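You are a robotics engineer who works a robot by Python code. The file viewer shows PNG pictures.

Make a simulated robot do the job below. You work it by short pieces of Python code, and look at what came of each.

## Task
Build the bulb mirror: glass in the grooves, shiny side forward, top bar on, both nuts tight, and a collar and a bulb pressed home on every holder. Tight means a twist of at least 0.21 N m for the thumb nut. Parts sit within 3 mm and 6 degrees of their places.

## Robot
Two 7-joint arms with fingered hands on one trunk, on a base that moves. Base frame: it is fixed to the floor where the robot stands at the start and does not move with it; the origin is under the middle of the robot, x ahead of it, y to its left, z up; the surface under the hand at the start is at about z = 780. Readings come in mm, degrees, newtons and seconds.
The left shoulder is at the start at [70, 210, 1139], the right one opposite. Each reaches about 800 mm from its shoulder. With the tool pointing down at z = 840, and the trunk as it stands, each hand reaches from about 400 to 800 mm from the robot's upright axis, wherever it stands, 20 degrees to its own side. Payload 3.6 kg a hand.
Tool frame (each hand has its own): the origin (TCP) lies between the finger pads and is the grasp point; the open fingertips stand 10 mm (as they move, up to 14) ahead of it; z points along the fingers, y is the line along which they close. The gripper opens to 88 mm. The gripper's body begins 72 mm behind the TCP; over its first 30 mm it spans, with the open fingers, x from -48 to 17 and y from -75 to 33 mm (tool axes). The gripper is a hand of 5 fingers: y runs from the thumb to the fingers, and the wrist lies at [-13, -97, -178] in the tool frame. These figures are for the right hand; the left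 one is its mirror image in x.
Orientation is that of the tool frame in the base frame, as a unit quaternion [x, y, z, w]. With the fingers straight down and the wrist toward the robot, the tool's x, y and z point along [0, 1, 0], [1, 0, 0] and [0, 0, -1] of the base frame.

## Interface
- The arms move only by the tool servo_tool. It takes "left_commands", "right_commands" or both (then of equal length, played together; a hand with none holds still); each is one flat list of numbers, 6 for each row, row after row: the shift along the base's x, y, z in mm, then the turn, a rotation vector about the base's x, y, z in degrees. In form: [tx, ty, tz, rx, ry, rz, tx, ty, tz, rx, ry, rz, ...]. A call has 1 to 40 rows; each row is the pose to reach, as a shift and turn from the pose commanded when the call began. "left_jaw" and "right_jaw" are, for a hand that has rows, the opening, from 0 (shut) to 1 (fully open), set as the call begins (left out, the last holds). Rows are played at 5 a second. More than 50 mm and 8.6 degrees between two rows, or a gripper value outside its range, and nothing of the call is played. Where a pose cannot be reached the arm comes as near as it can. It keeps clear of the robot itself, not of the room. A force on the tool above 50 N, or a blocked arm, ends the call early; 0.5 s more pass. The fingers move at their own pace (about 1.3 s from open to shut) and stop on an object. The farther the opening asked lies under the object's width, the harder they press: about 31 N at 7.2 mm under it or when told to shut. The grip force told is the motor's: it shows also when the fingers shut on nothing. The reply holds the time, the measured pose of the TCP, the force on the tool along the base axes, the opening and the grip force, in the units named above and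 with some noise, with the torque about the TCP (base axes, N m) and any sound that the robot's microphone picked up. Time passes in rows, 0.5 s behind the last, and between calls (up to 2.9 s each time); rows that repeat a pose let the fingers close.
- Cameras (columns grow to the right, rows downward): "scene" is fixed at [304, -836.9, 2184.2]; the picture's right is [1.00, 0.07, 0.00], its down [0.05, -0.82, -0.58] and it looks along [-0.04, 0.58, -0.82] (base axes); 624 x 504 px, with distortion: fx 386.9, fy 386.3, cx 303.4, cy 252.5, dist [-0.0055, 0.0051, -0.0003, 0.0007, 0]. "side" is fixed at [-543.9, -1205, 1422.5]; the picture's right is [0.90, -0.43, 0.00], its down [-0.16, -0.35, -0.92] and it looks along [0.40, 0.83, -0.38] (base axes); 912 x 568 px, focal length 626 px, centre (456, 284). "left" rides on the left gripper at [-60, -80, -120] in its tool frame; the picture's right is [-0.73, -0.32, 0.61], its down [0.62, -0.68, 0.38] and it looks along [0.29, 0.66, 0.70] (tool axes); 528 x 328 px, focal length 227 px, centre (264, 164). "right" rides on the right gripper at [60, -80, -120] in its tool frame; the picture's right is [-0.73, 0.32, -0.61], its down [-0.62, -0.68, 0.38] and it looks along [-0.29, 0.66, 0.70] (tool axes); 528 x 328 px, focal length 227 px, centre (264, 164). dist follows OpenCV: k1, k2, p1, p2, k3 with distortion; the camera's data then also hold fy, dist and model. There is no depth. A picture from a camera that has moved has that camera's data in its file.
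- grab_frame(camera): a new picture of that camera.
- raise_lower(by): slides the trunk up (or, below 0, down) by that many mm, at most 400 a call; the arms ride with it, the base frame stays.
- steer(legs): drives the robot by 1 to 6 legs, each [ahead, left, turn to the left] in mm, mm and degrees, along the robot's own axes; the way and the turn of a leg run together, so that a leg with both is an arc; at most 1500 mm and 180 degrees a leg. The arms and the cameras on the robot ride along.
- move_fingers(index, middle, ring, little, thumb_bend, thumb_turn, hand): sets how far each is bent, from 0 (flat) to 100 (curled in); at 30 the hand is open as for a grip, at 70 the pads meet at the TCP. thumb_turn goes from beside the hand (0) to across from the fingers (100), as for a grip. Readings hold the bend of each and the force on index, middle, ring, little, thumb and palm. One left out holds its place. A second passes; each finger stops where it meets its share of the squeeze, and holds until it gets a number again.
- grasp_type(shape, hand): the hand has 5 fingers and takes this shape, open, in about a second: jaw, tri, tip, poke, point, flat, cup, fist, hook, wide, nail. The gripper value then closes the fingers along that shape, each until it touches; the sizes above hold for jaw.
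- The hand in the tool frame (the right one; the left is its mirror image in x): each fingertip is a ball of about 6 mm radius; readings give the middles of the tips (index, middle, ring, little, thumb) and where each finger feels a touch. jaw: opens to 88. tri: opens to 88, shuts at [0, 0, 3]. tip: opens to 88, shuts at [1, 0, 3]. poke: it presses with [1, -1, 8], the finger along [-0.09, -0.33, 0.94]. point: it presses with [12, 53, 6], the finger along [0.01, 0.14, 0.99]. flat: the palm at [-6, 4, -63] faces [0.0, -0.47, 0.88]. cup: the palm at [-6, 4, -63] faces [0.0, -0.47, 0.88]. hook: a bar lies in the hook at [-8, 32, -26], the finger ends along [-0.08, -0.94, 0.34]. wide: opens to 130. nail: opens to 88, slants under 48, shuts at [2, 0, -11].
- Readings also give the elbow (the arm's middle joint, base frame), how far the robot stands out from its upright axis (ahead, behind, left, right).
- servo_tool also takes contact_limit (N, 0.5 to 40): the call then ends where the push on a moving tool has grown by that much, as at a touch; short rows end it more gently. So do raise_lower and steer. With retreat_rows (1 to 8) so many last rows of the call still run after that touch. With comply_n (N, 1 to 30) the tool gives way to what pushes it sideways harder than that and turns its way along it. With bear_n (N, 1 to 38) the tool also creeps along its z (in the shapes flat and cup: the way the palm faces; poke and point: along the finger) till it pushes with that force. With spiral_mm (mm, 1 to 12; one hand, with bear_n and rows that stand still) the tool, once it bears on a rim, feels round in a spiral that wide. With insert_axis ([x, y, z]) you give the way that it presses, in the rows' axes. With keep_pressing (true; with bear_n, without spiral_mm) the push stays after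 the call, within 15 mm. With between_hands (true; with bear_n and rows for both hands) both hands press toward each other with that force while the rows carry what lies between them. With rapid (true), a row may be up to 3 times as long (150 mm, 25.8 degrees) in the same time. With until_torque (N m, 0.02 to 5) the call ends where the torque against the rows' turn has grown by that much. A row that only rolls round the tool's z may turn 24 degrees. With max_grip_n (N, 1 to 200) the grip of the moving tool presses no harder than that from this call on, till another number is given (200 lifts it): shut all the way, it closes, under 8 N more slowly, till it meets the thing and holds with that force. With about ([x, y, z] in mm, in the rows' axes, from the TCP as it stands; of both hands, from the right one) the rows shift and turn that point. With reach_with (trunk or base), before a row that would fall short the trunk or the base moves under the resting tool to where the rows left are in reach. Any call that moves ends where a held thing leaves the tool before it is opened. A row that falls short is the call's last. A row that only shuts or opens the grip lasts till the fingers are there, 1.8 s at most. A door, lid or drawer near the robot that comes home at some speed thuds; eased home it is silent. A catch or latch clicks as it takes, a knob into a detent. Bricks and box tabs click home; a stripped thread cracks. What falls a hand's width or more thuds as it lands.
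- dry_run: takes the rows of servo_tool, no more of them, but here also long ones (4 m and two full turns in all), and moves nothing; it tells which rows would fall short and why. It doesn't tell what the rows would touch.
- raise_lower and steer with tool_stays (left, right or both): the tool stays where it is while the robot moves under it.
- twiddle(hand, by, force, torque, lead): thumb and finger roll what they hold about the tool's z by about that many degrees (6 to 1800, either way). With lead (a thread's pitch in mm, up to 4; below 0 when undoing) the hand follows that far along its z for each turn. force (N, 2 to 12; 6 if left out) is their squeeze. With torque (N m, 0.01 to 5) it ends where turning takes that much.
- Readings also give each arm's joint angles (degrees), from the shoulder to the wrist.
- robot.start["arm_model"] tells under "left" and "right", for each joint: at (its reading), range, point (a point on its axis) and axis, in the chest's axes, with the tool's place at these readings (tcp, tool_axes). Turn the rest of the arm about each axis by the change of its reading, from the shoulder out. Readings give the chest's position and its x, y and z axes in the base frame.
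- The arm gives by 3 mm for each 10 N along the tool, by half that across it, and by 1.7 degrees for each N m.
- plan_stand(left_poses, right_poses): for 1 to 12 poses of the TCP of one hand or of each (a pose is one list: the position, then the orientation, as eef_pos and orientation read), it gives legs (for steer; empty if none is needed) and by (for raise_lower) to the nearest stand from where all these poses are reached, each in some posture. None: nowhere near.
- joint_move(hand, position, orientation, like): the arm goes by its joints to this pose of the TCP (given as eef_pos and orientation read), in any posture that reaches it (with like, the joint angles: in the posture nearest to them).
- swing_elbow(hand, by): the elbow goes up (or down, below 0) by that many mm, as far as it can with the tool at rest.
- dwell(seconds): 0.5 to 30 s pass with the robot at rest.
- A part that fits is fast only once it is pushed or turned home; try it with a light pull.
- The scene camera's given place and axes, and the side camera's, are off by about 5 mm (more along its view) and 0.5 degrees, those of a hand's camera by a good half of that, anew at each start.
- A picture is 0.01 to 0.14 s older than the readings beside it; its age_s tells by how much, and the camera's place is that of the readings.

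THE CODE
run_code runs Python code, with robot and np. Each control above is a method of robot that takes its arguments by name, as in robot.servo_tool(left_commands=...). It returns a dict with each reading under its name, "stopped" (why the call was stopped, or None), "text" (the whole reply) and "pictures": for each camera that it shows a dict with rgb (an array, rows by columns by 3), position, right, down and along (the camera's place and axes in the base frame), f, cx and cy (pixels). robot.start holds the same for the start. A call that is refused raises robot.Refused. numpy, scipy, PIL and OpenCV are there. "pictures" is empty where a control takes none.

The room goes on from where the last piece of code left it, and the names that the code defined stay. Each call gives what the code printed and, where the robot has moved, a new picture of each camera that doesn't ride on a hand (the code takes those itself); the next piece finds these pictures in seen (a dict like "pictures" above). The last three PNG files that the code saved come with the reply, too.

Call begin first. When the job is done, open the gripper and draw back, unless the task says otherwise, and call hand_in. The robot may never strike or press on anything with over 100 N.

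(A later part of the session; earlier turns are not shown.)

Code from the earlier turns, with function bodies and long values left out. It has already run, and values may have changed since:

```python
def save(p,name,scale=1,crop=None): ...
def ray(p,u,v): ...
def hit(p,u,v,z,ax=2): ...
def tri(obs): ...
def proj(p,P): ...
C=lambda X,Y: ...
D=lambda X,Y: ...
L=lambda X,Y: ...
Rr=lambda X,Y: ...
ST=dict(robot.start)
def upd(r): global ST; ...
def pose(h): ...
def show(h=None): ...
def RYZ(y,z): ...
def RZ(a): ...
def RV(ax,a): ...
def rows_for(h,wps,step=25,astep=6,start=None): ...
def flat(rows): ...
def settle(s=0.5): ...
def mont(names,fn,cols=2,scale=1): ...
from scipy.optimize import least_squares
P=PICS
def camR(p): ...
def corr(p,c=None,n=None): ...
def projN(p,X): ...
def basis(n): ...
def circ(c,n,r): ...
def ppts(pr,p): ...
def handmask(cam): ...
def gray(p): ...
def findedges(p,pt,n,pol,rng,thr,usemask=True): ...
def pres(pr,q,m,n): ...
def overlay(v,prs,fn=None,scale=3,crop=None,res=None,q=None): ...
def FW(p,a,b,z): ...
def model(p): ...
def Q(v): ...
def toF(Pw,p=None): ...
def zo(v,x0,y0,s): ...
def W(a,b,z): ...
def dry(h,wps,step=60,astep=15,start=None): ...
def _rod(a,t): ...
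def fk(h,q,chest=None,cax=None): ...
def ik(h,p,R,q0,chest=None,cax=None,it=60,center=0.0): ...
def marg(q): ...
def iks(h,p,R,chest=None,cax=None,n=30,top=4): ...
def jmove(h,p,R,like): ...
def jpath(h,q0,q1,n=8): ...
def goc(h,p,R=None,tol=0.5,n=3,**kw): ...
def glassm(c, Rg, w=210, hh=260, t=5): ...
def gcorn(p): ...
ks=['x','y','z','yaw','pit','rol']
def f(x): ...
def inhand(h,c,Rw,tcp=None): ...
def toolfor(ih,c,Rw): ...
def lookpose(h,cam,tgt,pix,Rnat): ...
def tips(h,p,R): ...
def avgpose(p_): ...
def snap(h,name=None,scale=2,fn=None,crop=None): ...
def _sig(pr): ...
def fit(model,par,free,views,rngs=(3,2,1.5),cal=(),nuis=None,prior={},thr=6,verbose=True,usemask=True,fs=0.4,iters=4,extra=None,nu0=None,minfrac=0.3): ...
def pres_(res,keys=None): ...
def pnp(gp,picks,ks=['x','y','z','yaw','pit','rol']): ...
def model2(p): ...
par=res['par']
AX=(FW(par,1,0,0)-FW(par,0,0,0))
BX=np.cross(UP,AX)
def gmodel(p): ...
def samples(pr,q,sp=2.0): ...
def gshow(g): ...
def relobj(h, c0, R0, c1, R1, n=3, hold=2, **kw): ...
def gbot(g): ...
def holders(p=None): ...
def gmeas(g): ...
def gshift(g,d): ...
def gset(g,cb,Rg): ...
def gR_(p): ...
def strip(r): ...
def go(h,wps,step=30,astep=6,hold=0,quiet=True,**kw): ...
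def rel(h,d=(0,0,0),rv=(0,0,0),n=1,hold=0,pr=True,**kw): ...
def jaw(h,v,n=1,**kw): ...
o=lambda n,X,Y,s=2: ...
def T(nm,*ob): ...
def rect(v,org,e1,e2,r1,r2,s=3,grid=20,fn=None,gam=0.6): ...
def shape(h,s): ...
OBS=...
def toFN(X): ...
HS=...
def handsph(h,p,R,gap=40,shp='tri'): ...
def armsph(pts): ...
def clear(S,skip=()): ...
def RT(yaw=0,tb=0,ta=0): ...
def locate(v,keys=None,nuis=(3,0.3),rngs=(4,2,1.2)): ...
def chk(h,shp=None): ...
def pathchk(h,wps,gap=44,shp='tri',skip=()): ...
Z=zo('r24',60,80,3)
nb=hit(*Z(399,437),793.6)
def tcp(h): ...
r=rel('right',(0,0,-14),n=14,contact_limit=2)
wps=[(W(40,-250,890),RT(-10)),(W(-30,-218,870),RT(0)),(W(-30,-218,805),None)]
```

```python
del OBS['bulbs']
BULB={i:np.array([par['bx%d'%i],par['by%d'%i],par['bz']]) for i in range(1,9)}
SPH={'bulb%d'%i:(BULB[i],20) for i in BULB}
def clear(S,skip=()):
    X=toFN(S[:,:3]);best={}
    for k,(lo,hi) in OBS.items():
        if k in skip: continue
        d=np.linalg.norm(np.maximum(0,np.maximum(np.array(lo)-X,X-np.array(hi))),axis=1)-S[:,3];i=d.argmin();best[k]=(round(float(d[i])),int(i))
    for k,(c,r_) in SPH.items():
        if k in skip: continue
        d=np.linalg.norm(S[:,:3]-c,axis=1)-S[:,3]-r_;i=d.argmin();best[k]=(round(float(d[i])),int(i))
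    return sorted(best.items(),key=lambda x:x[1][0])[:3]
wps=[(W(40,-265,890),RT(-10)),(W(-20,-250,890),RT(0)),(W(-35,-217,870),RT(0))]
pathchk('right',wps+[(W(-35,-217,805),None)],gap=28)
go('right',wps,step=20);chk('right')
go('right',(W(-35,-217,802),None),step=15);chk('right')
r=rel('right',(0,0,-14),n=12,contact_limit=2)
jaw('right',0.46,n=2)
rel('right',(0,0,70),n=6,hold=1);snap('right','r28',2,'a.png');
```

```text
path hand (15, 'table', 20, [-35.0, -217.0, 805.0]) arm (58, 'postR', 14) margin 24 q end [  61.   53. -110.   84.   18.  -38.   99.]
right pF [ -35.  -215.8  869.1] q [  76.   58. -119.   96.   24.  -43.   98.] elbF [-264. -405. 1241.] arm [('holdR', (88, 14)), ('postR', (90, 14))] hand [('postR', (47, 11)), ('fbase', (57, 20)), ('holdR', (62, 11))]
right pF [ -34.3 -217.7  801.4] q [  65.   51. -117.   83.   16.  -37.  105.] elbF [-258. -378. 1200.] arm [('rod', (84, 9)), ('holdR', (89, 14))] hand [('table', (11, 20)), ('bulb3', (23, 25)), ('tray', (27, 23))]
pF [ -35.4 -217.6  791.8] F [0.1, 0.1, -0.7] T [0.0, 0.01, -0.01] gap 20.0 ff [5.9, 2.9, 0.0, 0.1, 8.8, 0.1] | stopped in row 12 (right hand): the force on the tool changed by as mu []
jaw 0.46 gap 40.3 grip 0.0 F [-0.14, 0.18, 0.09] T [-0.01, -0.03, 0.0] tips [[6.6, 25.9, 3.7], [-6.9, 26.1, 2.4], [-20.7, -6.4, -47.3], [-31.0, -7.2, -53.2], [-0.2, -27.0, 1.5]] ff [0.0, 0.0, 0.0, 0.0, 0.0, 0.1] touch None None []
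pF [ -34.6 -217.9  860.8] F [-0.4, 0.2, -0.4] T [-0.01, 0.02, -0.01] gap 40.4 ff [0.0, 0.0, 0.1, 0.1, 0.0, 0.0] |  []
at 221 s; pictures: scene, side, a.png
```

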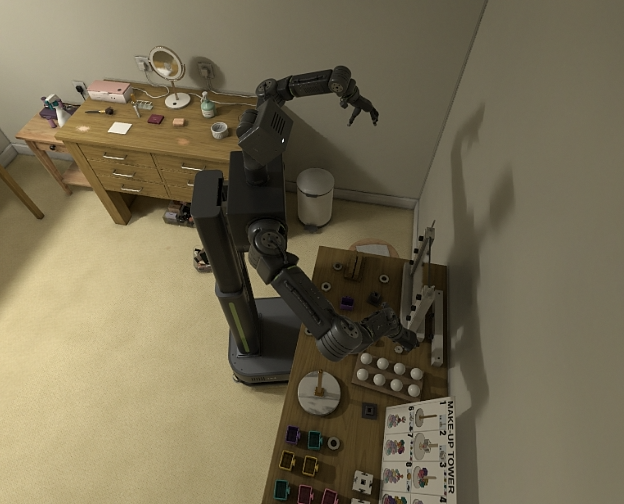

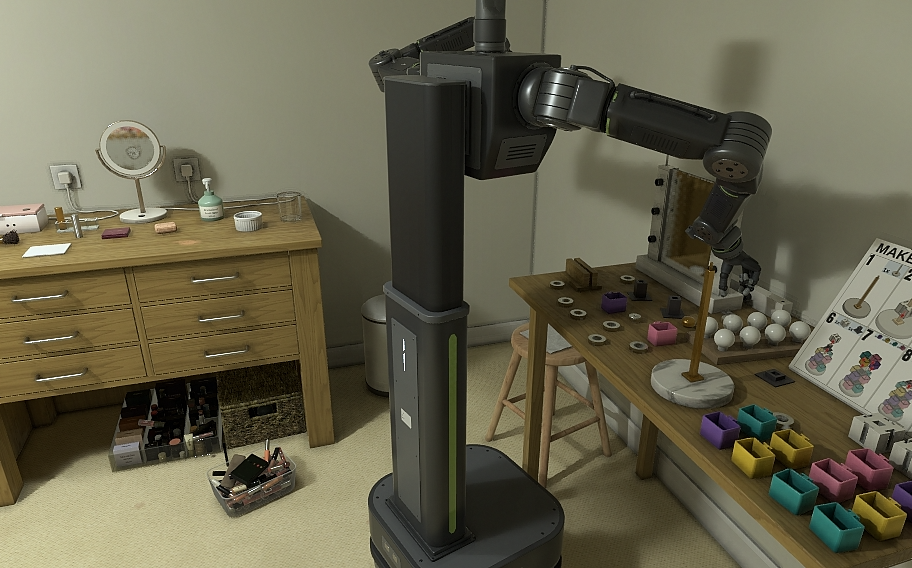

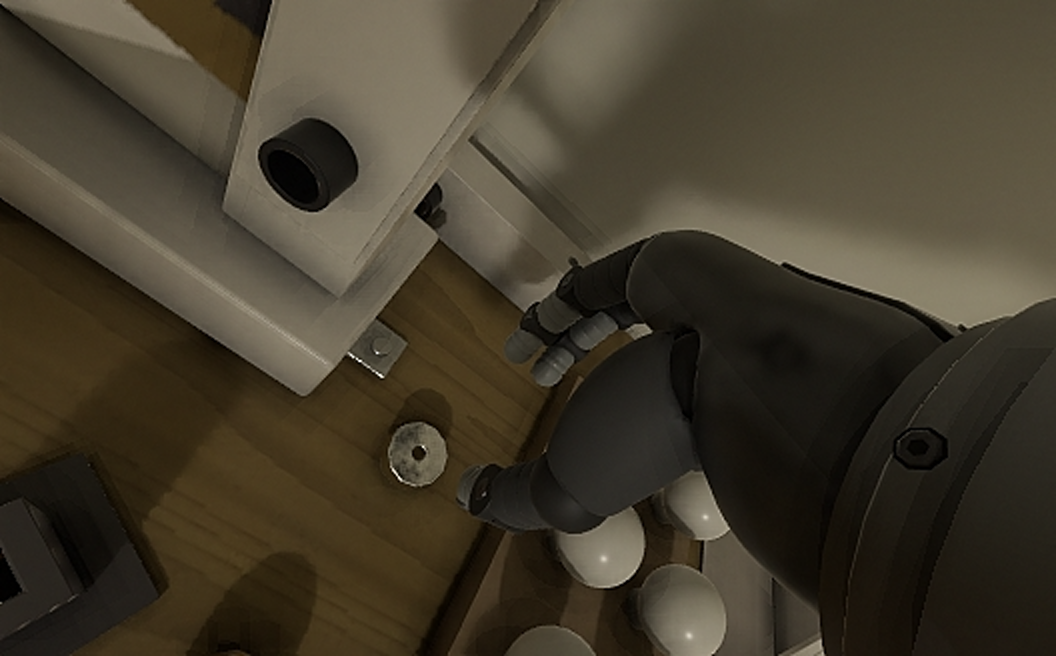

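```python
NB=hit(*o('r28',418,453),793.8);print(toF(NB))
OBS['wall']=([153,-1500,0],[300,1500,2500])
RB=RT(0,0,10)
wps=[(W(-30,-250,900),RB),(W(90,-245,880),None),(W(98.5,-224,850),None)]
pathchk('right',wps+[(W(98.5,-224,812),None),(W(100,-345,812),None)],gap=40)
go('right',wps,step=20,contact_limit=5);chk('right')
settle();print(toF(tcp('right')));snap('right','r29',3,'a.png',(60,80,400,328));
```

```text
[ -36.7 -216.1  793.8]
path hand (-4, 'poster2', 2, [100.0, -345.0, 812.0]) arm (7, 'poster2', 14) margin -49 q end [ 50.  31. -53.   6. 110. -31. -40.]
  !! stopped in row 12 (right hand): the force on the tool changed by as much as was asked; the commanded pose now lies on the row's line, as far along as the tool got []
right pF [  99.6 -223.   850.1] q [  69.   38. -117.   44.   93.  -13.   36.] elbF [-230. -314. 1199.] arm [('postR', (67, 14)), ('holdR', (82, 14))] hand [('wall', (5, 18)), ('postR', (13, 4)), ('holdR', (34, 4))]
[ 100.  -223.8  850.1]
at 231 s; pictures: scene, side, a.png
```

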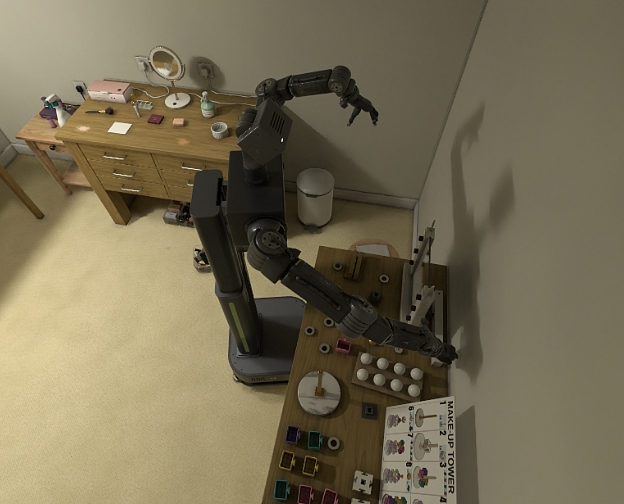

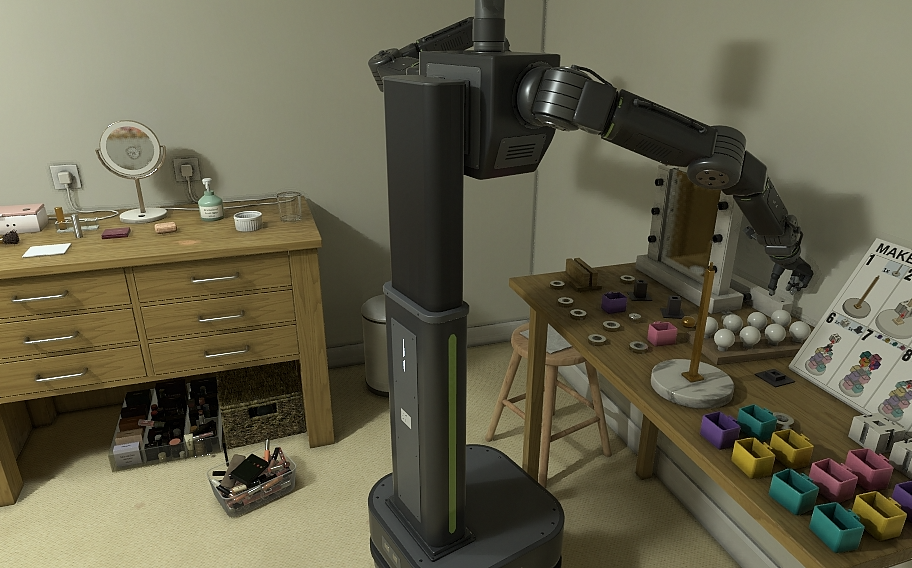

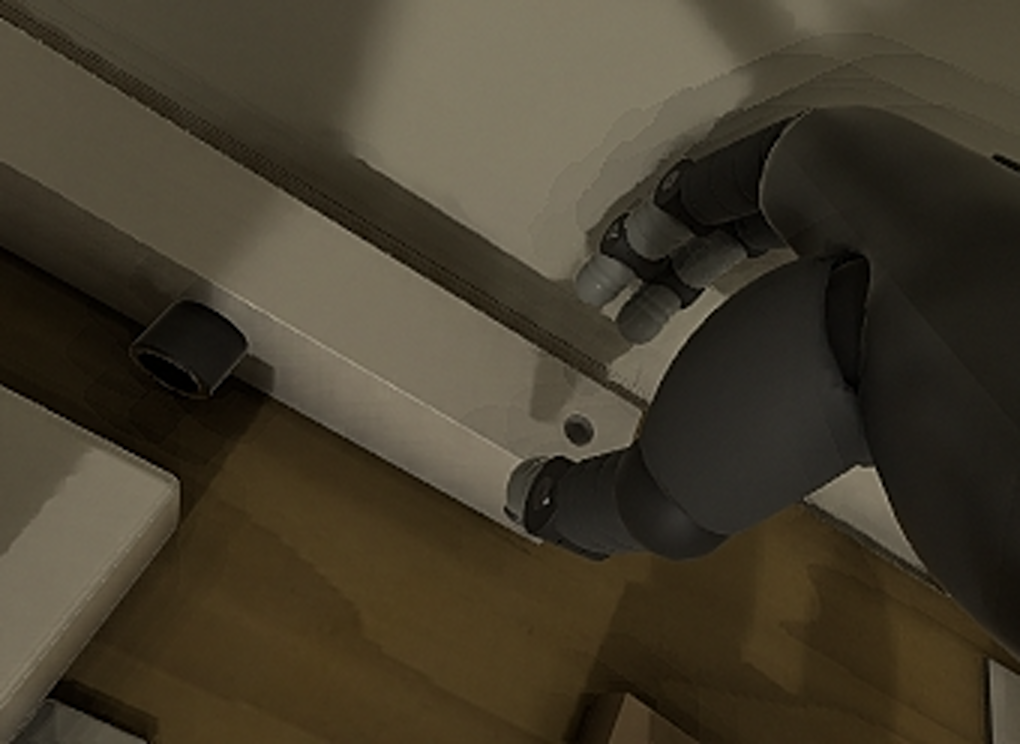

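```python
r=settle(0.6);print(r['right_mean force'],r['right_finger forces'],r.get('right_touch'),r['right_finger_gap'],r['right_fingertips'])
rel('right',-AX*2.5,n=2,hold=2);print(toF(tcp('right')))
```

```text
[-9.17, 1.42, 0.82] [0.1, 9.9, 0.0, 0.0, 0.0, 0.0] [None, [-6.5, 52.4, -28.9], None, None, None] 40.1 [[6.6, 25.9, 3.7], [-7.0, 24.7, 3.1], [-20.7, -6.4, -47.3], [-30.9, -7.1, -52.2], [-0.2, -27.0, 1.5]]
pF [  96.3 -225.1  850.6] F [-4.64, -0.3, -0.53] T [0.0, -0.04, -0.08] gap 41.5 ff [0.1, 3.0, 0.0, 0.0, 0.1, 0.0] |  []
[  97.  -225.   849.9]
at 233 s; pictures: scene, side
```

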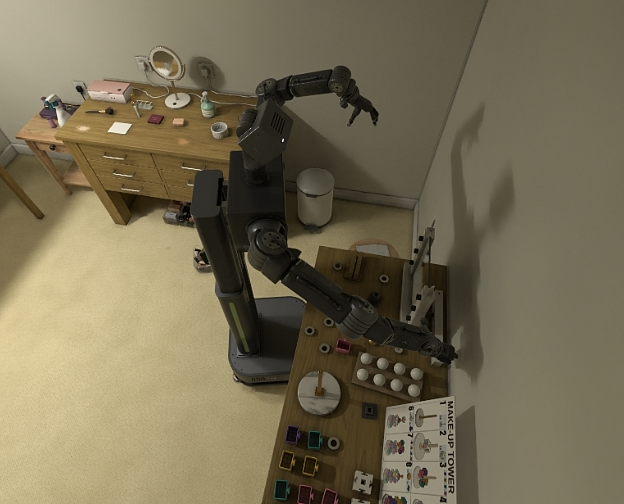

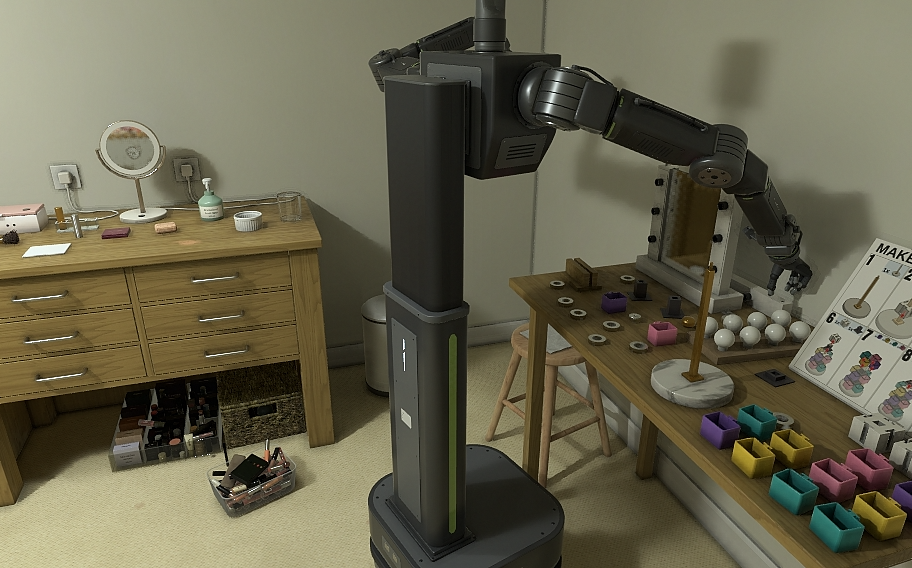

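```python
OBS['wall']=([150.5,-1500,0],[300,1500,2500])
def handsph(h,p,R,gap=40,shp='tri'):
    g=gap/2;S=[list(x) for x in HS]
    S+=[[0,-36,-45,9],[0,-g-14,-12,7.5],[0,-g-6,2.6,6]]
    xs={'jaw':[6,-9,-23,-36],'tri':[7,-7],'tip':[1]}[shp]
    for x in xs: S+=[[x,g+(26 if shp!='tip' else 16),-30,8],[x,g+15,-8,7],[x,g+6,3 if x>-30 else -10,6]]
    if shp!='jaw': S+=[[-22,12,-45,10],[-36,12,-45,10]]
    S=np.array(S,float)
    if h=='left': S[:,0]*=-1
    return np.c_[R.apply(S[:,:3])+p,S[:,3]]
rel('right',-AX*8,n=2,hold=1)
RB=RT(0,-13,10);print(RB.as_matrix()[:,2])
wps=[(W(90,-226,850),RB),(W(98.5,-226,838),None),(W(98.5,-226,812),None),(W(96,-290,812),None)]
pathchk('right',wps,gap=40);dry('right',wps)
go('right',wps[:1],step=10,astep=3);goc('right',*wps[1],n=1,step=6,contact_limit=3);chk('right');print(toF(tcp('right')),ST['right_contact_force'])
snap('right','r30',3,'a.png',(60,80,400,328));
```

```text
pF [  89.2 -224.   850.9] F [0.0, 0.5, -0.2] T [0.01, 0.0, 0.03] gap 40.3 ff [0.0, 0.0, 0.0, 0.0, 0.0, 0.0] |  []
[ 0.2  0.1 -1. ]
path hand (6, 'wall', 18, [98.0, -226.0, 812.0]) arm (53, 'poster2', 14) margin 33 q end [ 50.  40. -88.  35.  14.   0.  92.]
5 ['every row is in reach']
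right pF [  99.7 -226.8  837.9] q [ 52.  43. -87.  52.  15. -15.  90.] elbF [-262. -342. 1158.] arm [('postR', (66, 14)), ('holdR', (79, 14))] hand [('wall', (4, 18)), ('postR', (12, 4)), ('holdR', (27, 4))]
[ 100.3 -226.7  838.3] [-0.1, -0.2, 0.6]
at 239 s; pictures: scene, side, a.png
```

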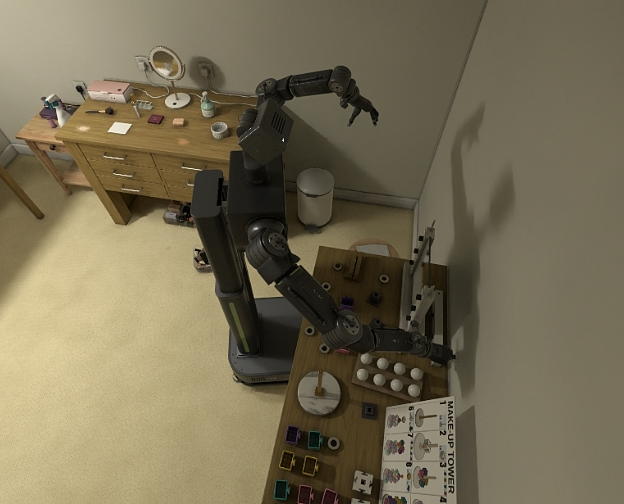

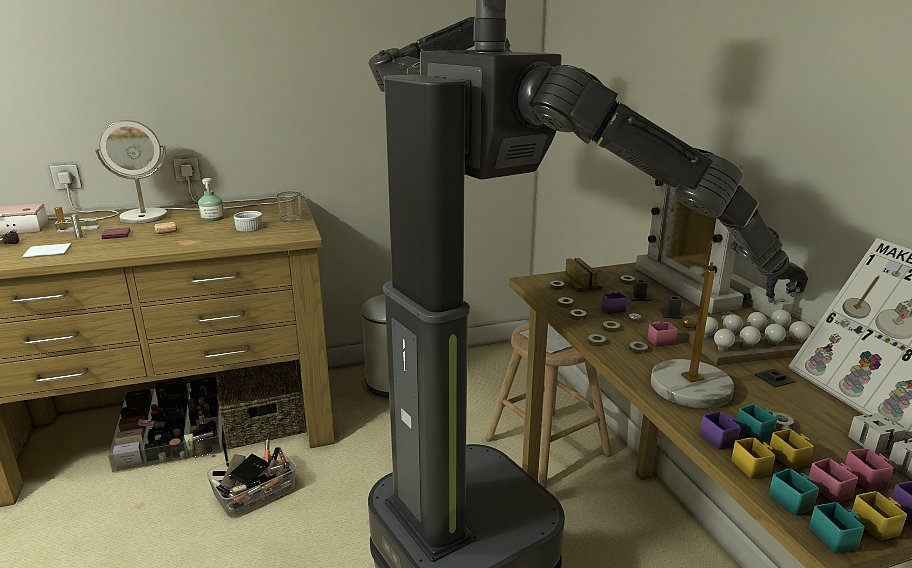

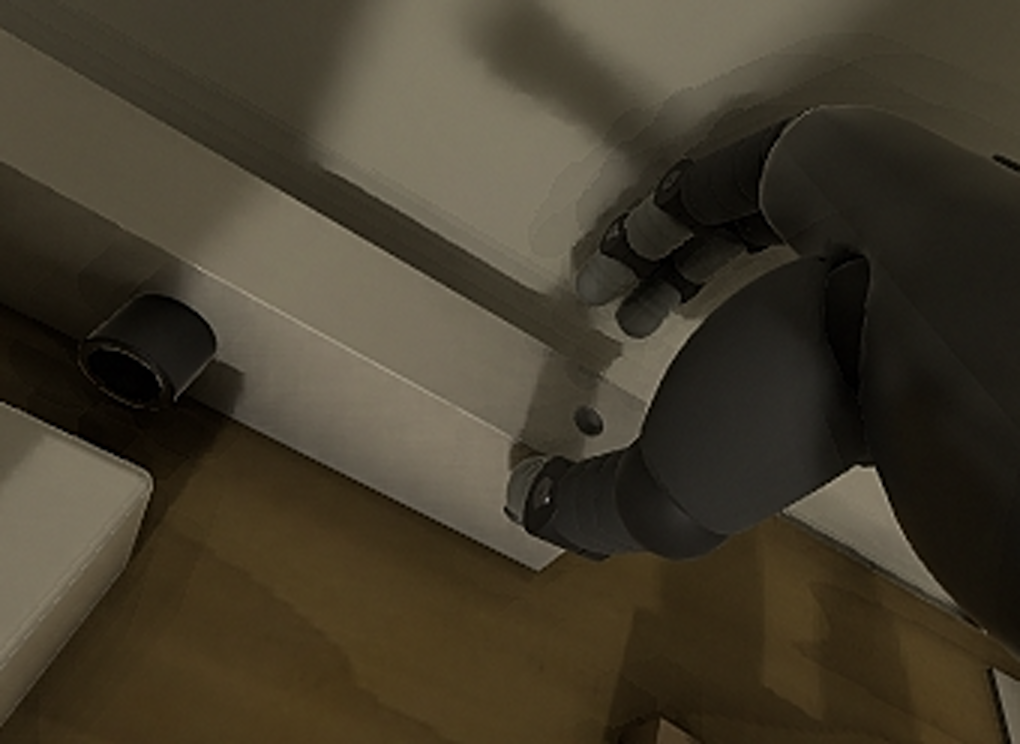

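```python
r=rel('right',np.array([0,0,-29])-AX*0.8,n=10,contact_limit=3)
if not r['stopped']:
    jaw('right',0.0,n=3,max_grip_n=20)
    r=rel('right',-BX*62-AX*3+np.array([0,0,1.0]),n=14,hold=2,contact_limit=8)
    chk('right');snap('right','r31',3,'a.png',(0,60,400,328));
```

```text
pF [  98.4 -226.4  808.3] F [0.1, -0.1, 0.4] T [-0.02, 0.02, 0.02] gap 40.5 ff [0.0, 0.0, 0.0, 0.0, 0.0, 0.0] |  []
jaw 0.0 gap 20.4 grip 20.1 F [0.04, 0.12, 0.71] T [0.05, 0.07, 0.0] tips [[7.3, 17.0, 3.9], [-6.9, 17.5, 2.9], [-21.1, -4.5, -54.0], [-30.6, -4.0, -58.9], [-0.7, -20.3, 2.8]] ff [10.0, 9.0, 0.0, 0.0, 20.2, 0.0] touch [[7.8, 14.1, 3.3], [-7.3, 14.4, 2.9], None, None, [0.2, -16.9, 2.8]] None []
pF [  98.  -289.8  809.8] F [0.55, 0.72, -0.2] T [-0.02, 0.02, -0.02] gap 20.4 ff [10.0, 8.9, 0.0, 0.0, 18.5, 0.1] |  []
right pF [  98.  -289.8  809.8] q [ 50.  41. -88.  36.  16.  -1.  90.] elbF [-266. -333. 1141.] arm [('poster2', (56, 14)), ('rod', (64, 8))] hand [('bulb4', (7, 15)), ('wall', (16, 18)), ('tray', (16, 16))]
at 247 s; pictures: scene, side, a.png
```

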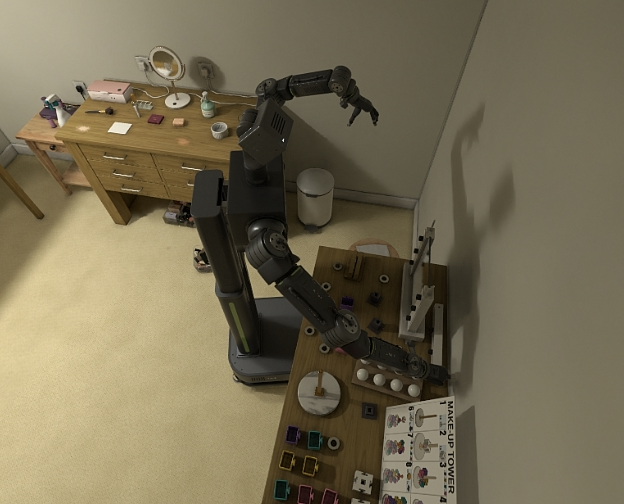

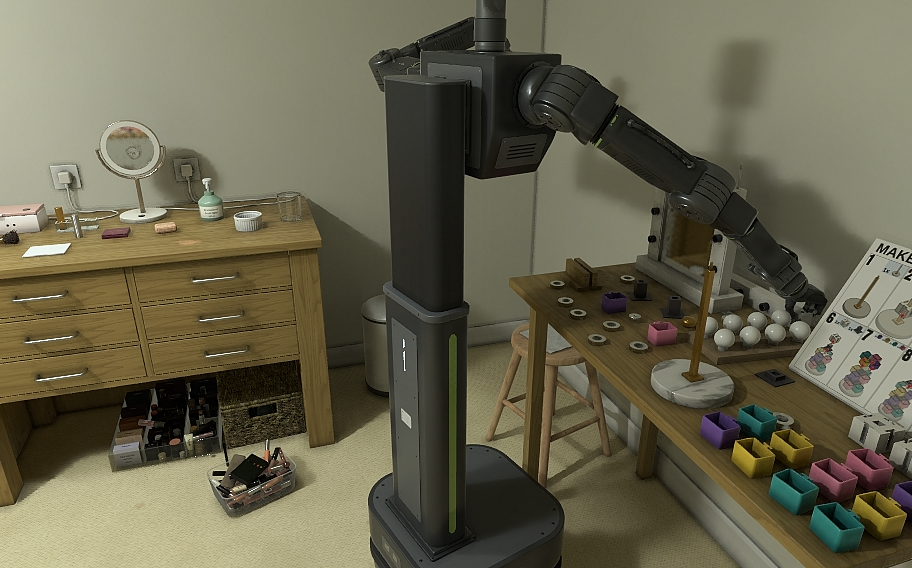

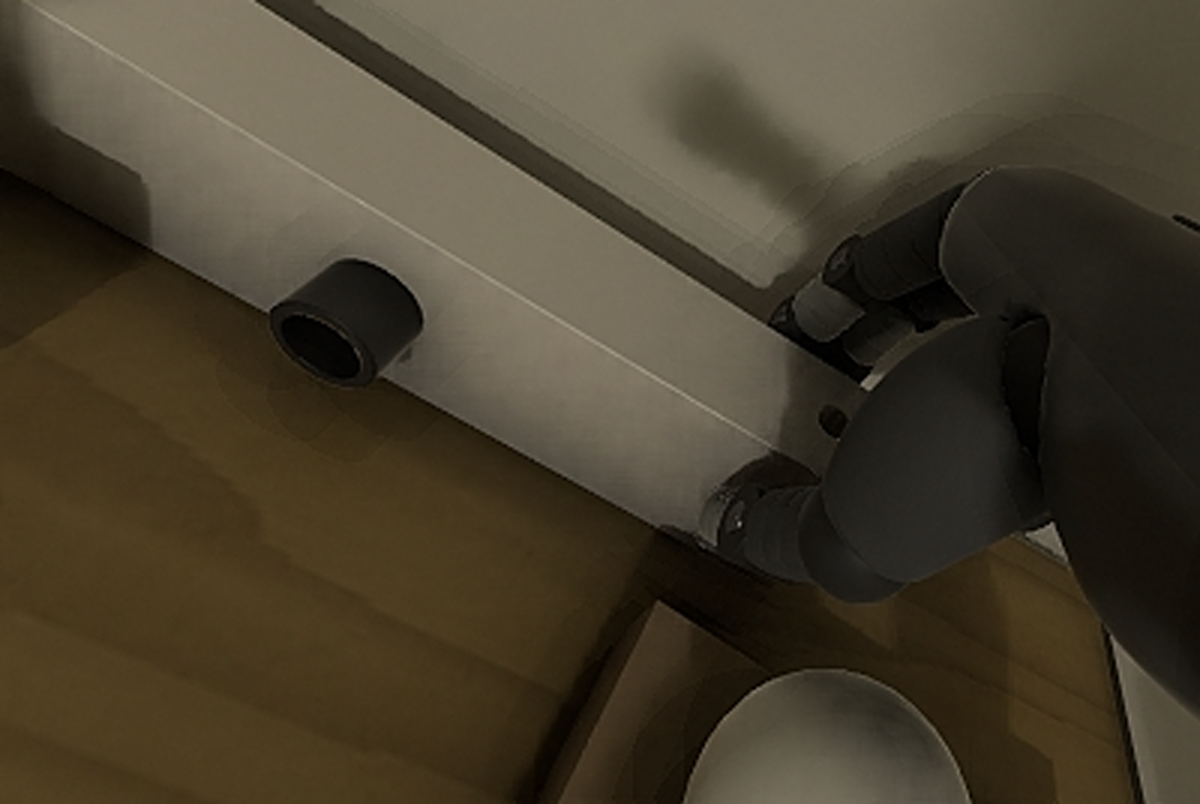

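```python
Z=zo('r31',0,60,3);print(toF(hit(*Z(833,420),825)),toF(hit(*Z(262,2),825)),toF(hit(*Z(25,2),825)))
jaw('right',0.46,n=1)
r=rel('right',BX*57+np.array([0,0,1.0])-AX*0.5,n=10,contact_limit=3)
if not r['stopped']:
    jaw('right',0.0,n=3)
    r=rel('right',-BX*58-AX*2+np.array([0,0,1.5]),n=14,hold=2,contact_limit=8)
    chk('right');jaw('right',0.46,n=1);rel('right',(0,0,45),n=6,contact_limit=3)
    go('right',(W(88,-228,858),None),step=15,contact_limit=3);settle()
    snap('right','r32',3,'a.png',(0,0,400,328));
```

```text
[  96.9 -296.6  825. ] [ 116.2 -156.1  825. ] [  83.9 -144.5  825. ]
jaw 0.46 gap 39.6 grip 0.0 F [0.23, 0.23, -0.07] T [0.02, 0.0, 0.01] tips [[6.9, 26.5, 3.7], [-6.8, 25.4, 4.0], [-21.4, -6.3, -46.9], [-30.3, -6.6, -53.2], [0.3, -27.0, 3.4]] ff [0.1, 0.0, 0.0, 0.0, 0.0, 0.1] touch None None []
pF [  96.3 -232.7  810.3] F [-0.5, 0.2, -0.2] T [-0.02, -0.04, 0.01] gap 39.6 ff [0.0, 0.0, 0.0, 0.0, 0.1, 0.0] |  []
jaw 0.0 gap 20.8 grip 20.1 F [-0.25, 0.25, 0.23] T [0.0, 0.05, 0.03] tips [[7.1, 16.9, 4.0], [-7.3, 16.5, 3.1], [-20.5, -5.7, -53.5], [-29.5, -5.8, -58.0], [0.4, -19.7, 3.1]] ff [10.4, 8.6, 0.0, 0.1, 19.5, 0.1] touch [[7.0, 13.9, 2.3], [-7.6, 13.1, 3.1], None, None, [-0.2, -17.4, 3.4]] None []
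pF [  95.7 -290.2  811.9] F [0.11, 0.41, -0.8] T [0.02, -0.01, -0.04] gap 20.5 ff [10.4, 9.3, 0.1, 0.0, 19.6, 0.0] |  []
right pF [  95.7 -290.2  811.9] q [ 49.  42. -86.  38.  17.  -2.  88.] elbF [-269. -340. 1142.] arm [('poster2', (56, 14)), ('rod', (59, 8))] hand [('bulb4', (7, 15)), ('tray', (17, 16)), ('wall', (18, 18))]
jaw 0.46 gap 40.2 grip 0.1 F [0.23, 0.06, -0.85] T [0.04, 0.01, 0.05] tips [[6.5, 25.8, 3.8], [-7.2, 26.6, 3.8], [-21.3, -6.1, -47.1], [-30.9, -6.0, -53.6], [0.0, -28.0, 3.0]] ff [0.0, 0.1, 0.0, 0.0, 0.0, 0.0] touch None None []
pF [  94.1 -289.9  858. ] F [-0.5, 0.1, 0.3] T [0.01, 0.01, -0.04] gap 39.8 ff [0.0, 0.0, 0.0, 0.1, 0.0, 0.1] |  []
at 266 s; pictures: scene, side, a.png
```

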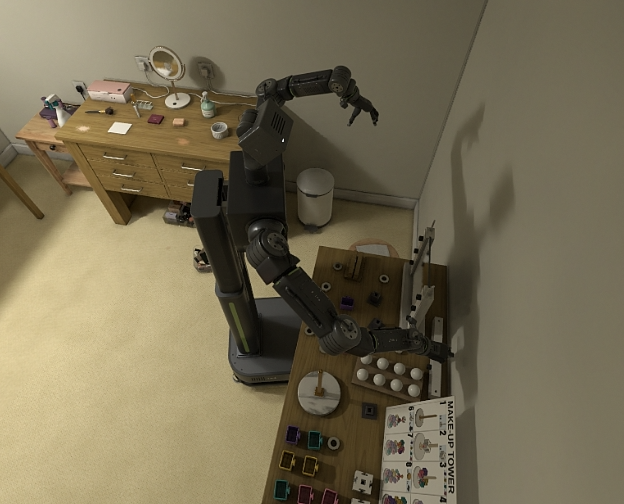

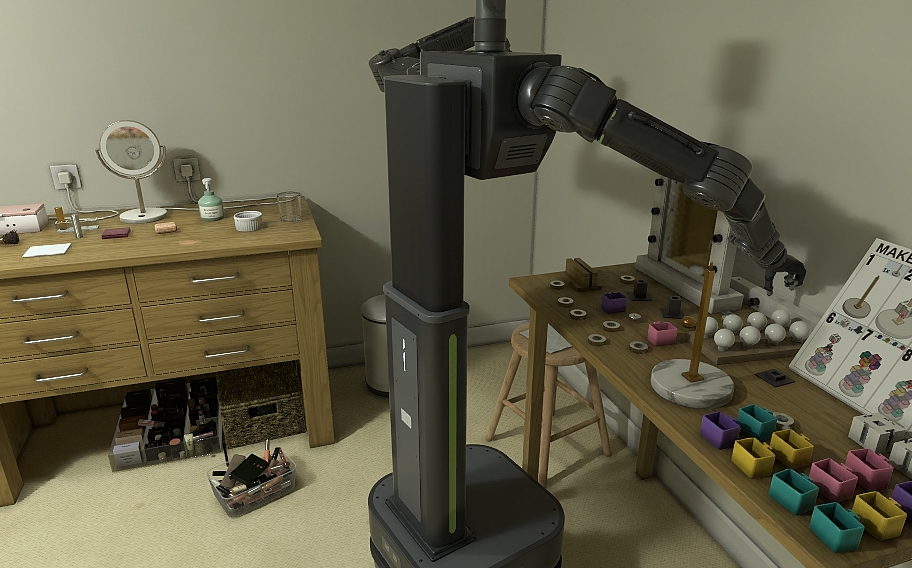

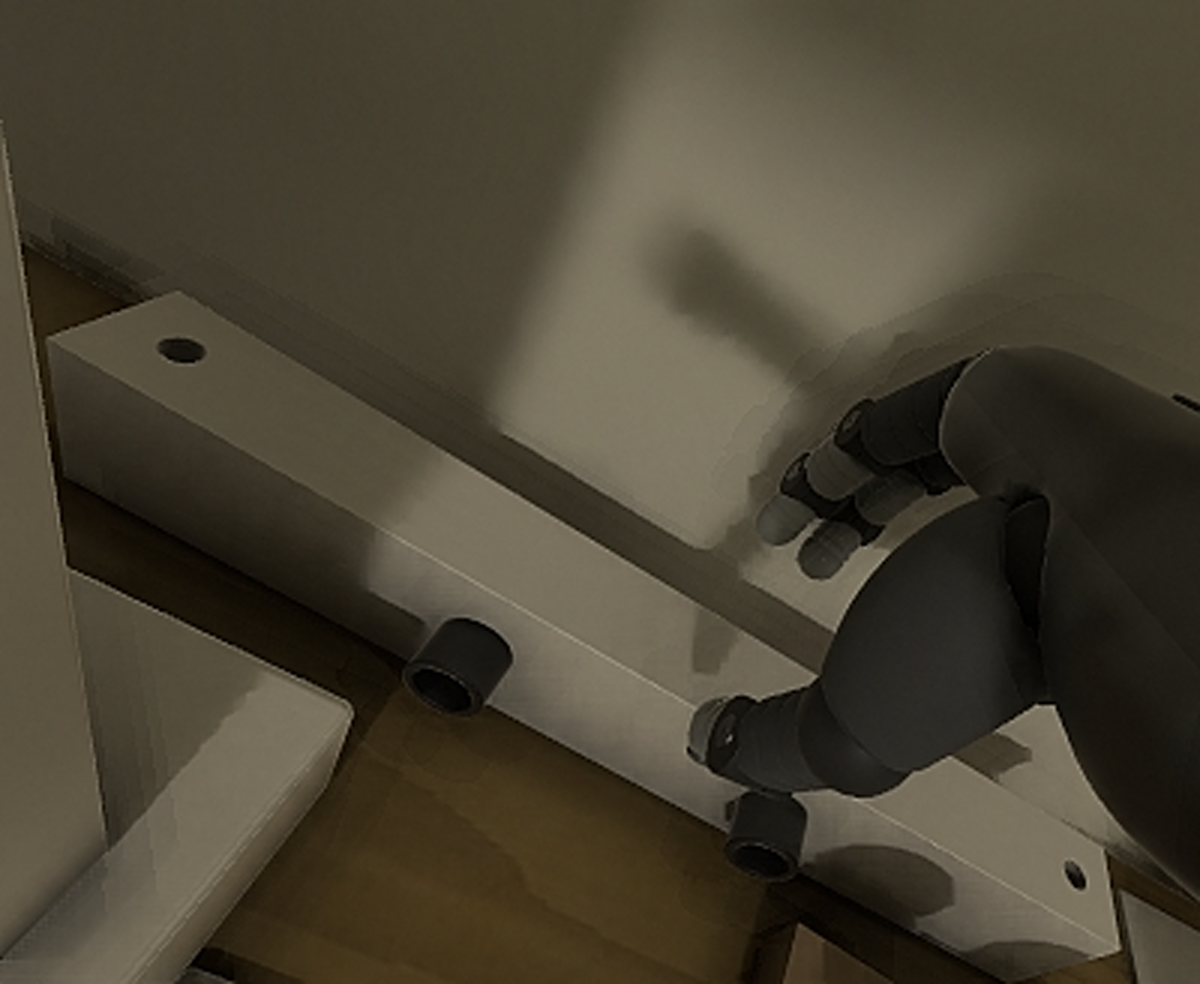

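```python
np.set_printoptions(precision=2)
Z=zo('r32',0,0,3);h1=hit(*Z(182,350),825);h2=hit(*Z(1074,874),825);print(toF(h1),toF(h2),np.linalg.norm(h1-h2))
def barm(p):
    n,l,u=gR_(p).T;c=np.array([p['x'],p['y'],p['z']]);L_,D_,H_=p['L']/2,p['D']/2,p['H']
    X=lambda a,b,z:c+a*n+b*l+z*u
    ab=lambda v,q:(q['position']-c)@u>0
    fr=lambda v,q:(q['position']-c)@n<-D_
    d={'tb':(('line',[X(D_,L_,0),X(D_,-L_,0)]),0,ab),'fb':(('line',[X(-D_,L_,-H_),X(-D_,-L_,-H_)]),0,fr),
       'tl':(('line',[X(D_,L_,0),X(-D_,L_,0)]),0,ab),'tr':(('line',[X(D_,-L_,0),X(-D_,-L_,0)]),0,ab),
       'fl':(('line',[X(-D_,L_,0),X(-D_,L_,-H_)]),0,fr),'fr':(('line',[X(-D_,-L_,0),X(-D_,-L_,-H_)]),0,fr),
       'tf':(('line',[X(-D_,L_,0),X(-D_,-L_,0)]),0,lambda v,q:not ab(v,q))}
    for s,nm in((1,'L'),(-1,'R')):
        d['hole'+nm]=(('circ',X(0,s*p['hs'],0),u,p['hr']),-1,ab)
        d['bh'+nm]=(('cyl',X(-D_-p['h0'],s*p['hb'],-p['hz']),X(-D_-p['hl'],s*p['hb'],-p['hz']),9.5),-1)
    return d
c=(h1+h2)/2;bp=dict(x=c[0],y=c[1],z=825,yaw=np.degrees(np.arctan2(-(h1-h2)[0],(h1-h2)[1])),pit=0,rol=0,L=300,D=30,H=45,hs=135,hr=4,hb=45,hz=22.5,h0=0,hl=15.5)
rb=fit(barm,bp,['x','y','yaw','L','D','hs','hr','hb','hz','hl','H'],['r32'],rngs=(3,2,1.2),thr=3,usemask=False,prior={'H':(45,1),'hl':(15.5,2)});pres_(rb)
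overlay('r32',barm(rb['par']),'a.png',3,(0,60,400,328),res=rb);bp=rb['par'];print(toF([bp['x'],bp['y'],0]))
```

```text
[ 99.93 -86.34 825.  ] [  91.52 -355.16  825.  ] 268.9561400428277
rng 3 n 318 med 0.089
rng 2 n 320 med 0.118
rng 1.2 n 312 med 0.067
{'x': (734.35, 0.09), 'y': (-303.54, 0.1), 'yaw': (-9.32, 0.03), 'L': (298.92, 0.36), 'D': (29.52, 0.19), 'H': (44.66, 0.32), 'hs': (134.65, 0.18), 'hr': (4.02, 0.13), 'hb': (44.83, 0.13), 'hz': (22.21, 0.33), 'hl': (13.83, 0.21)}
[  95.63 -220.98    0.  ]
at 266 s; pictures: a.png
```

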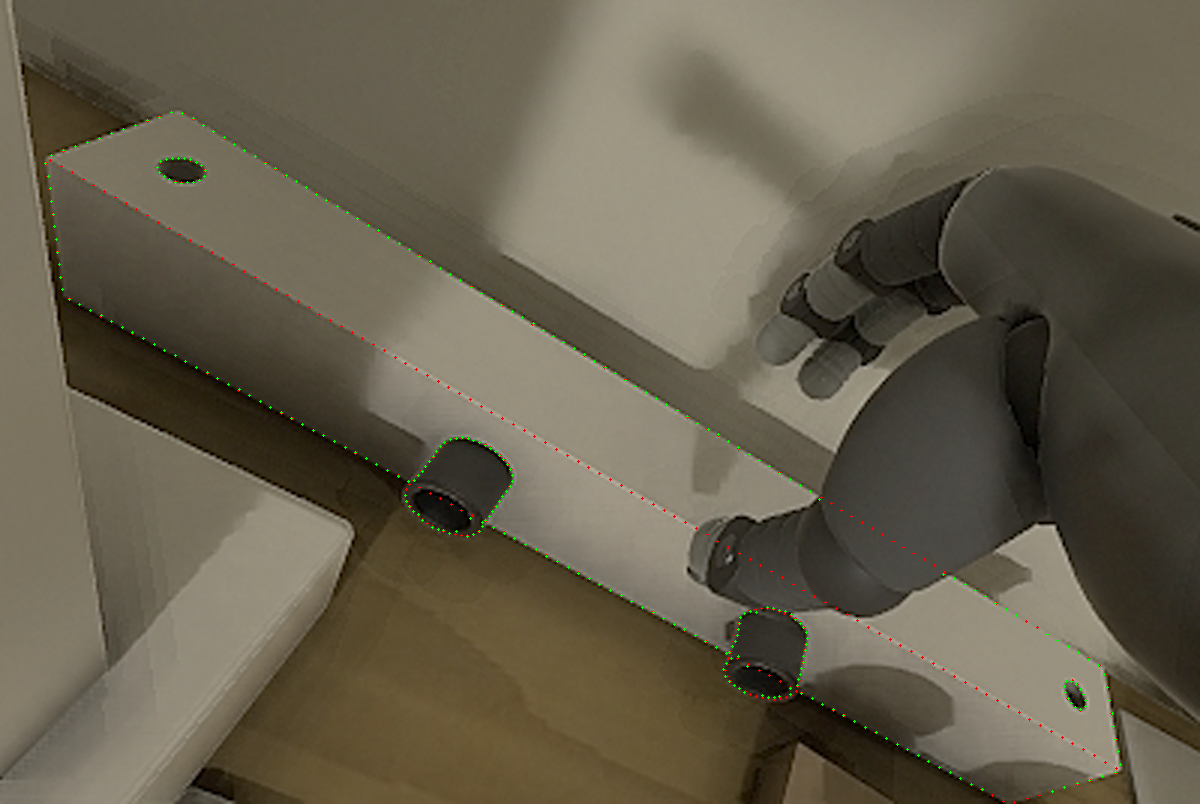

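```python
np.set_printoptions(precision=1)
bp.update(L=300,D=29.7,H=45,hs=135,hr=4,hb=45,hz=22.5,hl=13.9)
RB=RZ(-1.8)*RT(0,-12,14)
wps=[(W(95.0,-221.3,840),RB),(W(95.0,-221.3,812),None),(W(92,-235,830),None),(W(85,-245,1200),None)]
pathchk('right',wps,gap=40)
goc('right',*wps[0],n=1,step=8,contact_limit=3);print(toF(tcp('right')))
d=W(95.0,-221.3,812)-tcp('right')
r=rel('right',d,n=10,contact_limit=3)
if not r['stopped']:
    jaw('right',0.0,n=3,max_grip_n=200)
    rel('right',np.array([0,0,15])-AX*3-BX*5,n=6,hold=3)
    snap('right','r33',3,'a.png',(0,0,400,328));
```

```text
path hand (9, 'wall', 18, [95.0, -221.0, 812.0]) arm (68, 'bulb3', 14) margin 31 q end [100.  69. -95.  91.  66. -50.  55.]
[  95.8 -222.1  838.6]
pF [  95.7 -220.   812.3] F [-0.3, 0.2, 0.3] T [0.04, -0.01, -0.01] gap 39.8 ff [0.0, 0.0, 0.1, 0.1, 0.1, 0.0] |  []
jaw 0.0 gap 16.9 grip 31.3 F [0.34, -0.21, 0.73] T [-0.03, 0.03, 0.16] tips [[13.2, 15.5, 3.3], [-10.0, 18.5, 4.3], [-21.1, -4.1, -55.0], [-31.2, -4.7, -58.8], [-0.1, -20.3, 3.6]] ff [16.9, 16.6, 0.0, 0.0, 32.6, 0.1] touch [[12.1, 12.0, 2.5], [-11.9, 15.5, 2.8], None, None, [0.1, -16.5, 2.3]] None []
pF [  91.9 -226.3  827.2] F [0.24, 0.02, -2.09] T [0.06, 0.0, -0.16] gap 15.4 ff [14.5, 14.3, 0.1, 0.1, 28.0, 0.0] |  []
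at 275 s; pictures: scene, side, a.png
```

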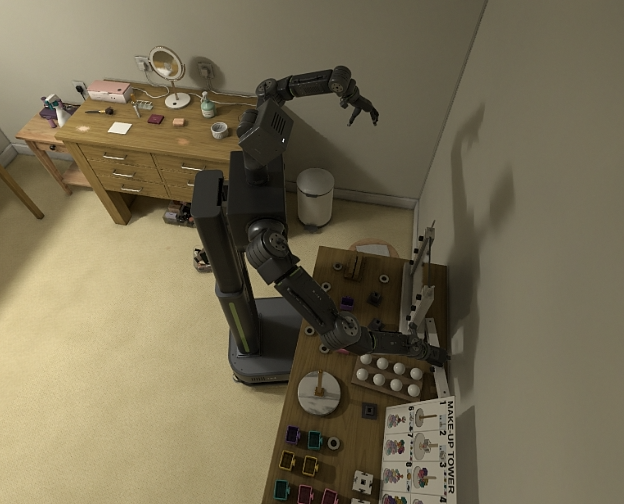

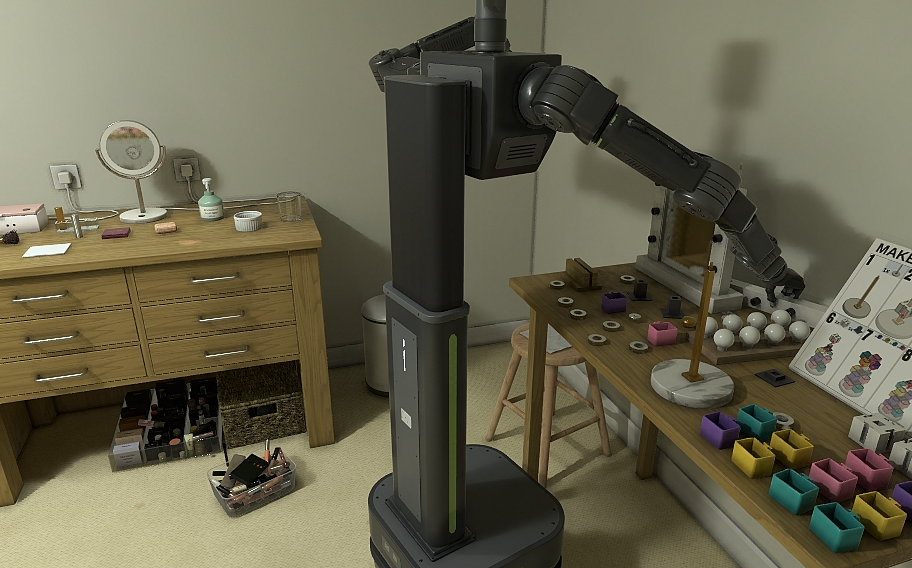

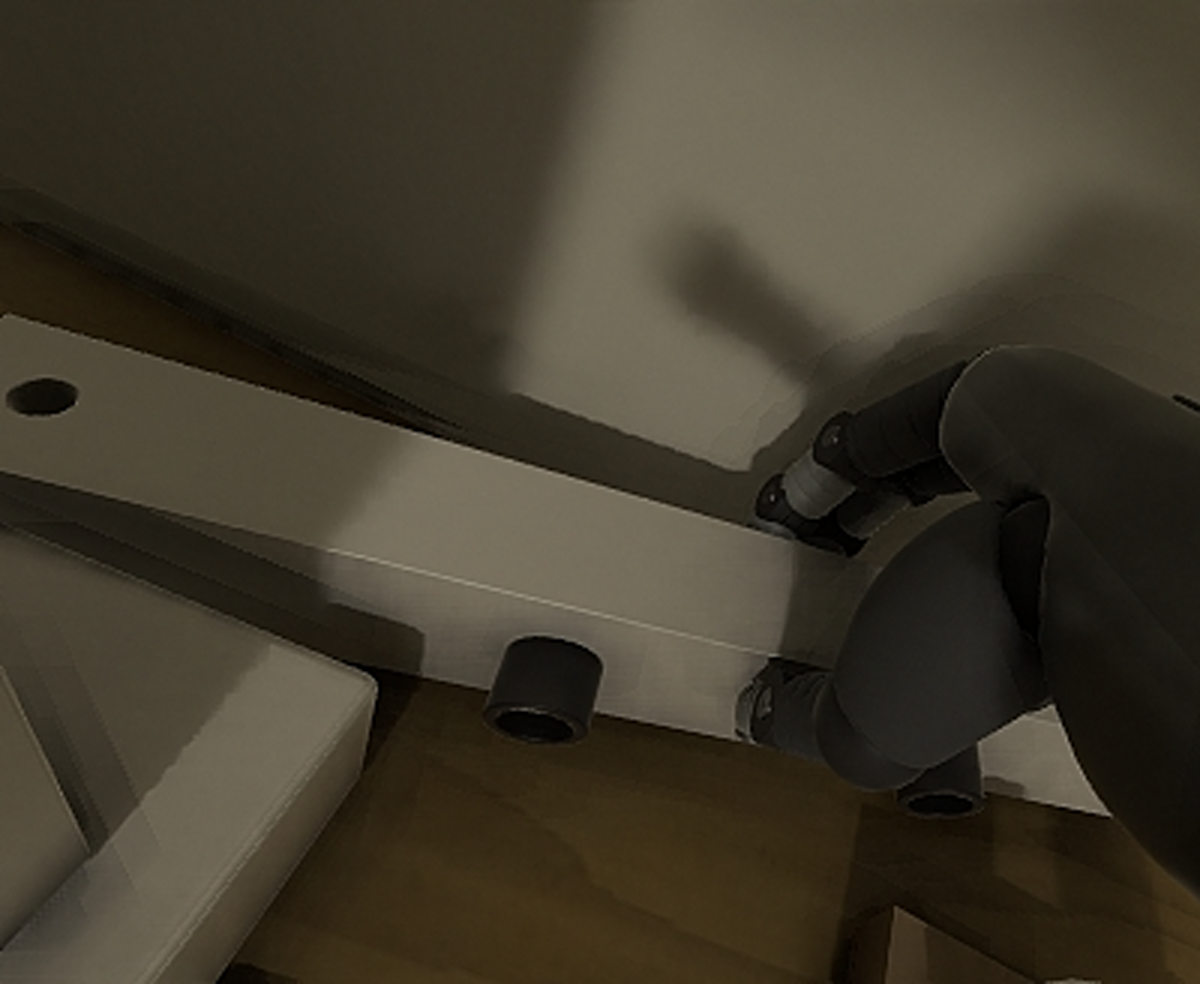

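```python
r=settle(0.6);print(r['right_mean force'],r['right_ft_torque'],r['right_fingertips'],r['right_touch'])
snap('right','r33')
def bcorn(p,a,b,z): n,l,u=gR_(p).T;return np.array([p['x'],p['y'],p['z']])+a*n+b*l+z*u
def bpnp(bp,picks):
    def f(x):
        pp=dict(bp);pp.update(zip(ks,x));return np.concatenate([projN(Q(v),bcorn(pp,*k))[0]-np.array(u) for v,k,u in picks])
    s=least_squares(f,[bp[k] for k in ks]);g=dict(bp);g.update(zip(ks,s.x));print(s.x,s.fun);return g
def bshow(p): print('holes top L',toF(bcorn(p,0,135,0)),'R',toF(bcorn(p,0,-135,0)),'bottom L',toF(bcorn(p,0,135,-45)),'R',toF(bcorn(p,0,-135,-45)),'ypr %.2f %.2f %.2f'%(p['yaw']-par['th'],p['pit'],p['rol']))
b1=dict(bp,z=840,yaw=2)
b1=bpnp(b1,[('r33',(0,135,0),(42/3,397/3)),('r33',(15,150,0),(7/3,315/3)),('r33',(-29,45,-22.5),(535/3,722/3)),('r33',(-29,-45,-22.5),(941/3,801/3))])
rb=fit(barm,b1,ks,['r33'],rngs=(4,2,1.2),thr=3,usemask=False);bshow(rb['par'])
overlay('r33',barm(rb['par']),'a.png',2,res=rb);
```

```text
[0.65, -0.17, -2.14] [0.02, 0.02, 0.02] [[9.8, 13.6, 3.1], [-7.3, 17.7, 3.8], [-21.0, -2.8, -54.9], [-31.2, -4.7, -58.8], [-8.4, -18.8, 1.9]] [[9.0, 12.0, 2.8], [-7.1, 15.0, 2.9], None, None, [-7.1, -16.2, 1.3]]
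[ 728.7 -309.4  839.8    3.1   -5.9   -5.5] [ 0.4  0.1 -0.2 -0.2 -0.3  0.4  0.2 -0.3]
rng 4 n 239 med 0.32
rng 2 n 235 med 0.209
rng 1.2 n 222 med 0.175
holes top L [ 68.  -97.2 828. ] R [ 112.6 -362.6  849.5] bottom L [ 73.4 -99.9 783.4] R [ 118.  -365.3  804.9] ypr 10.04 -6.20 -4.60
at 276 s; pictures: scene, side, a.png
```

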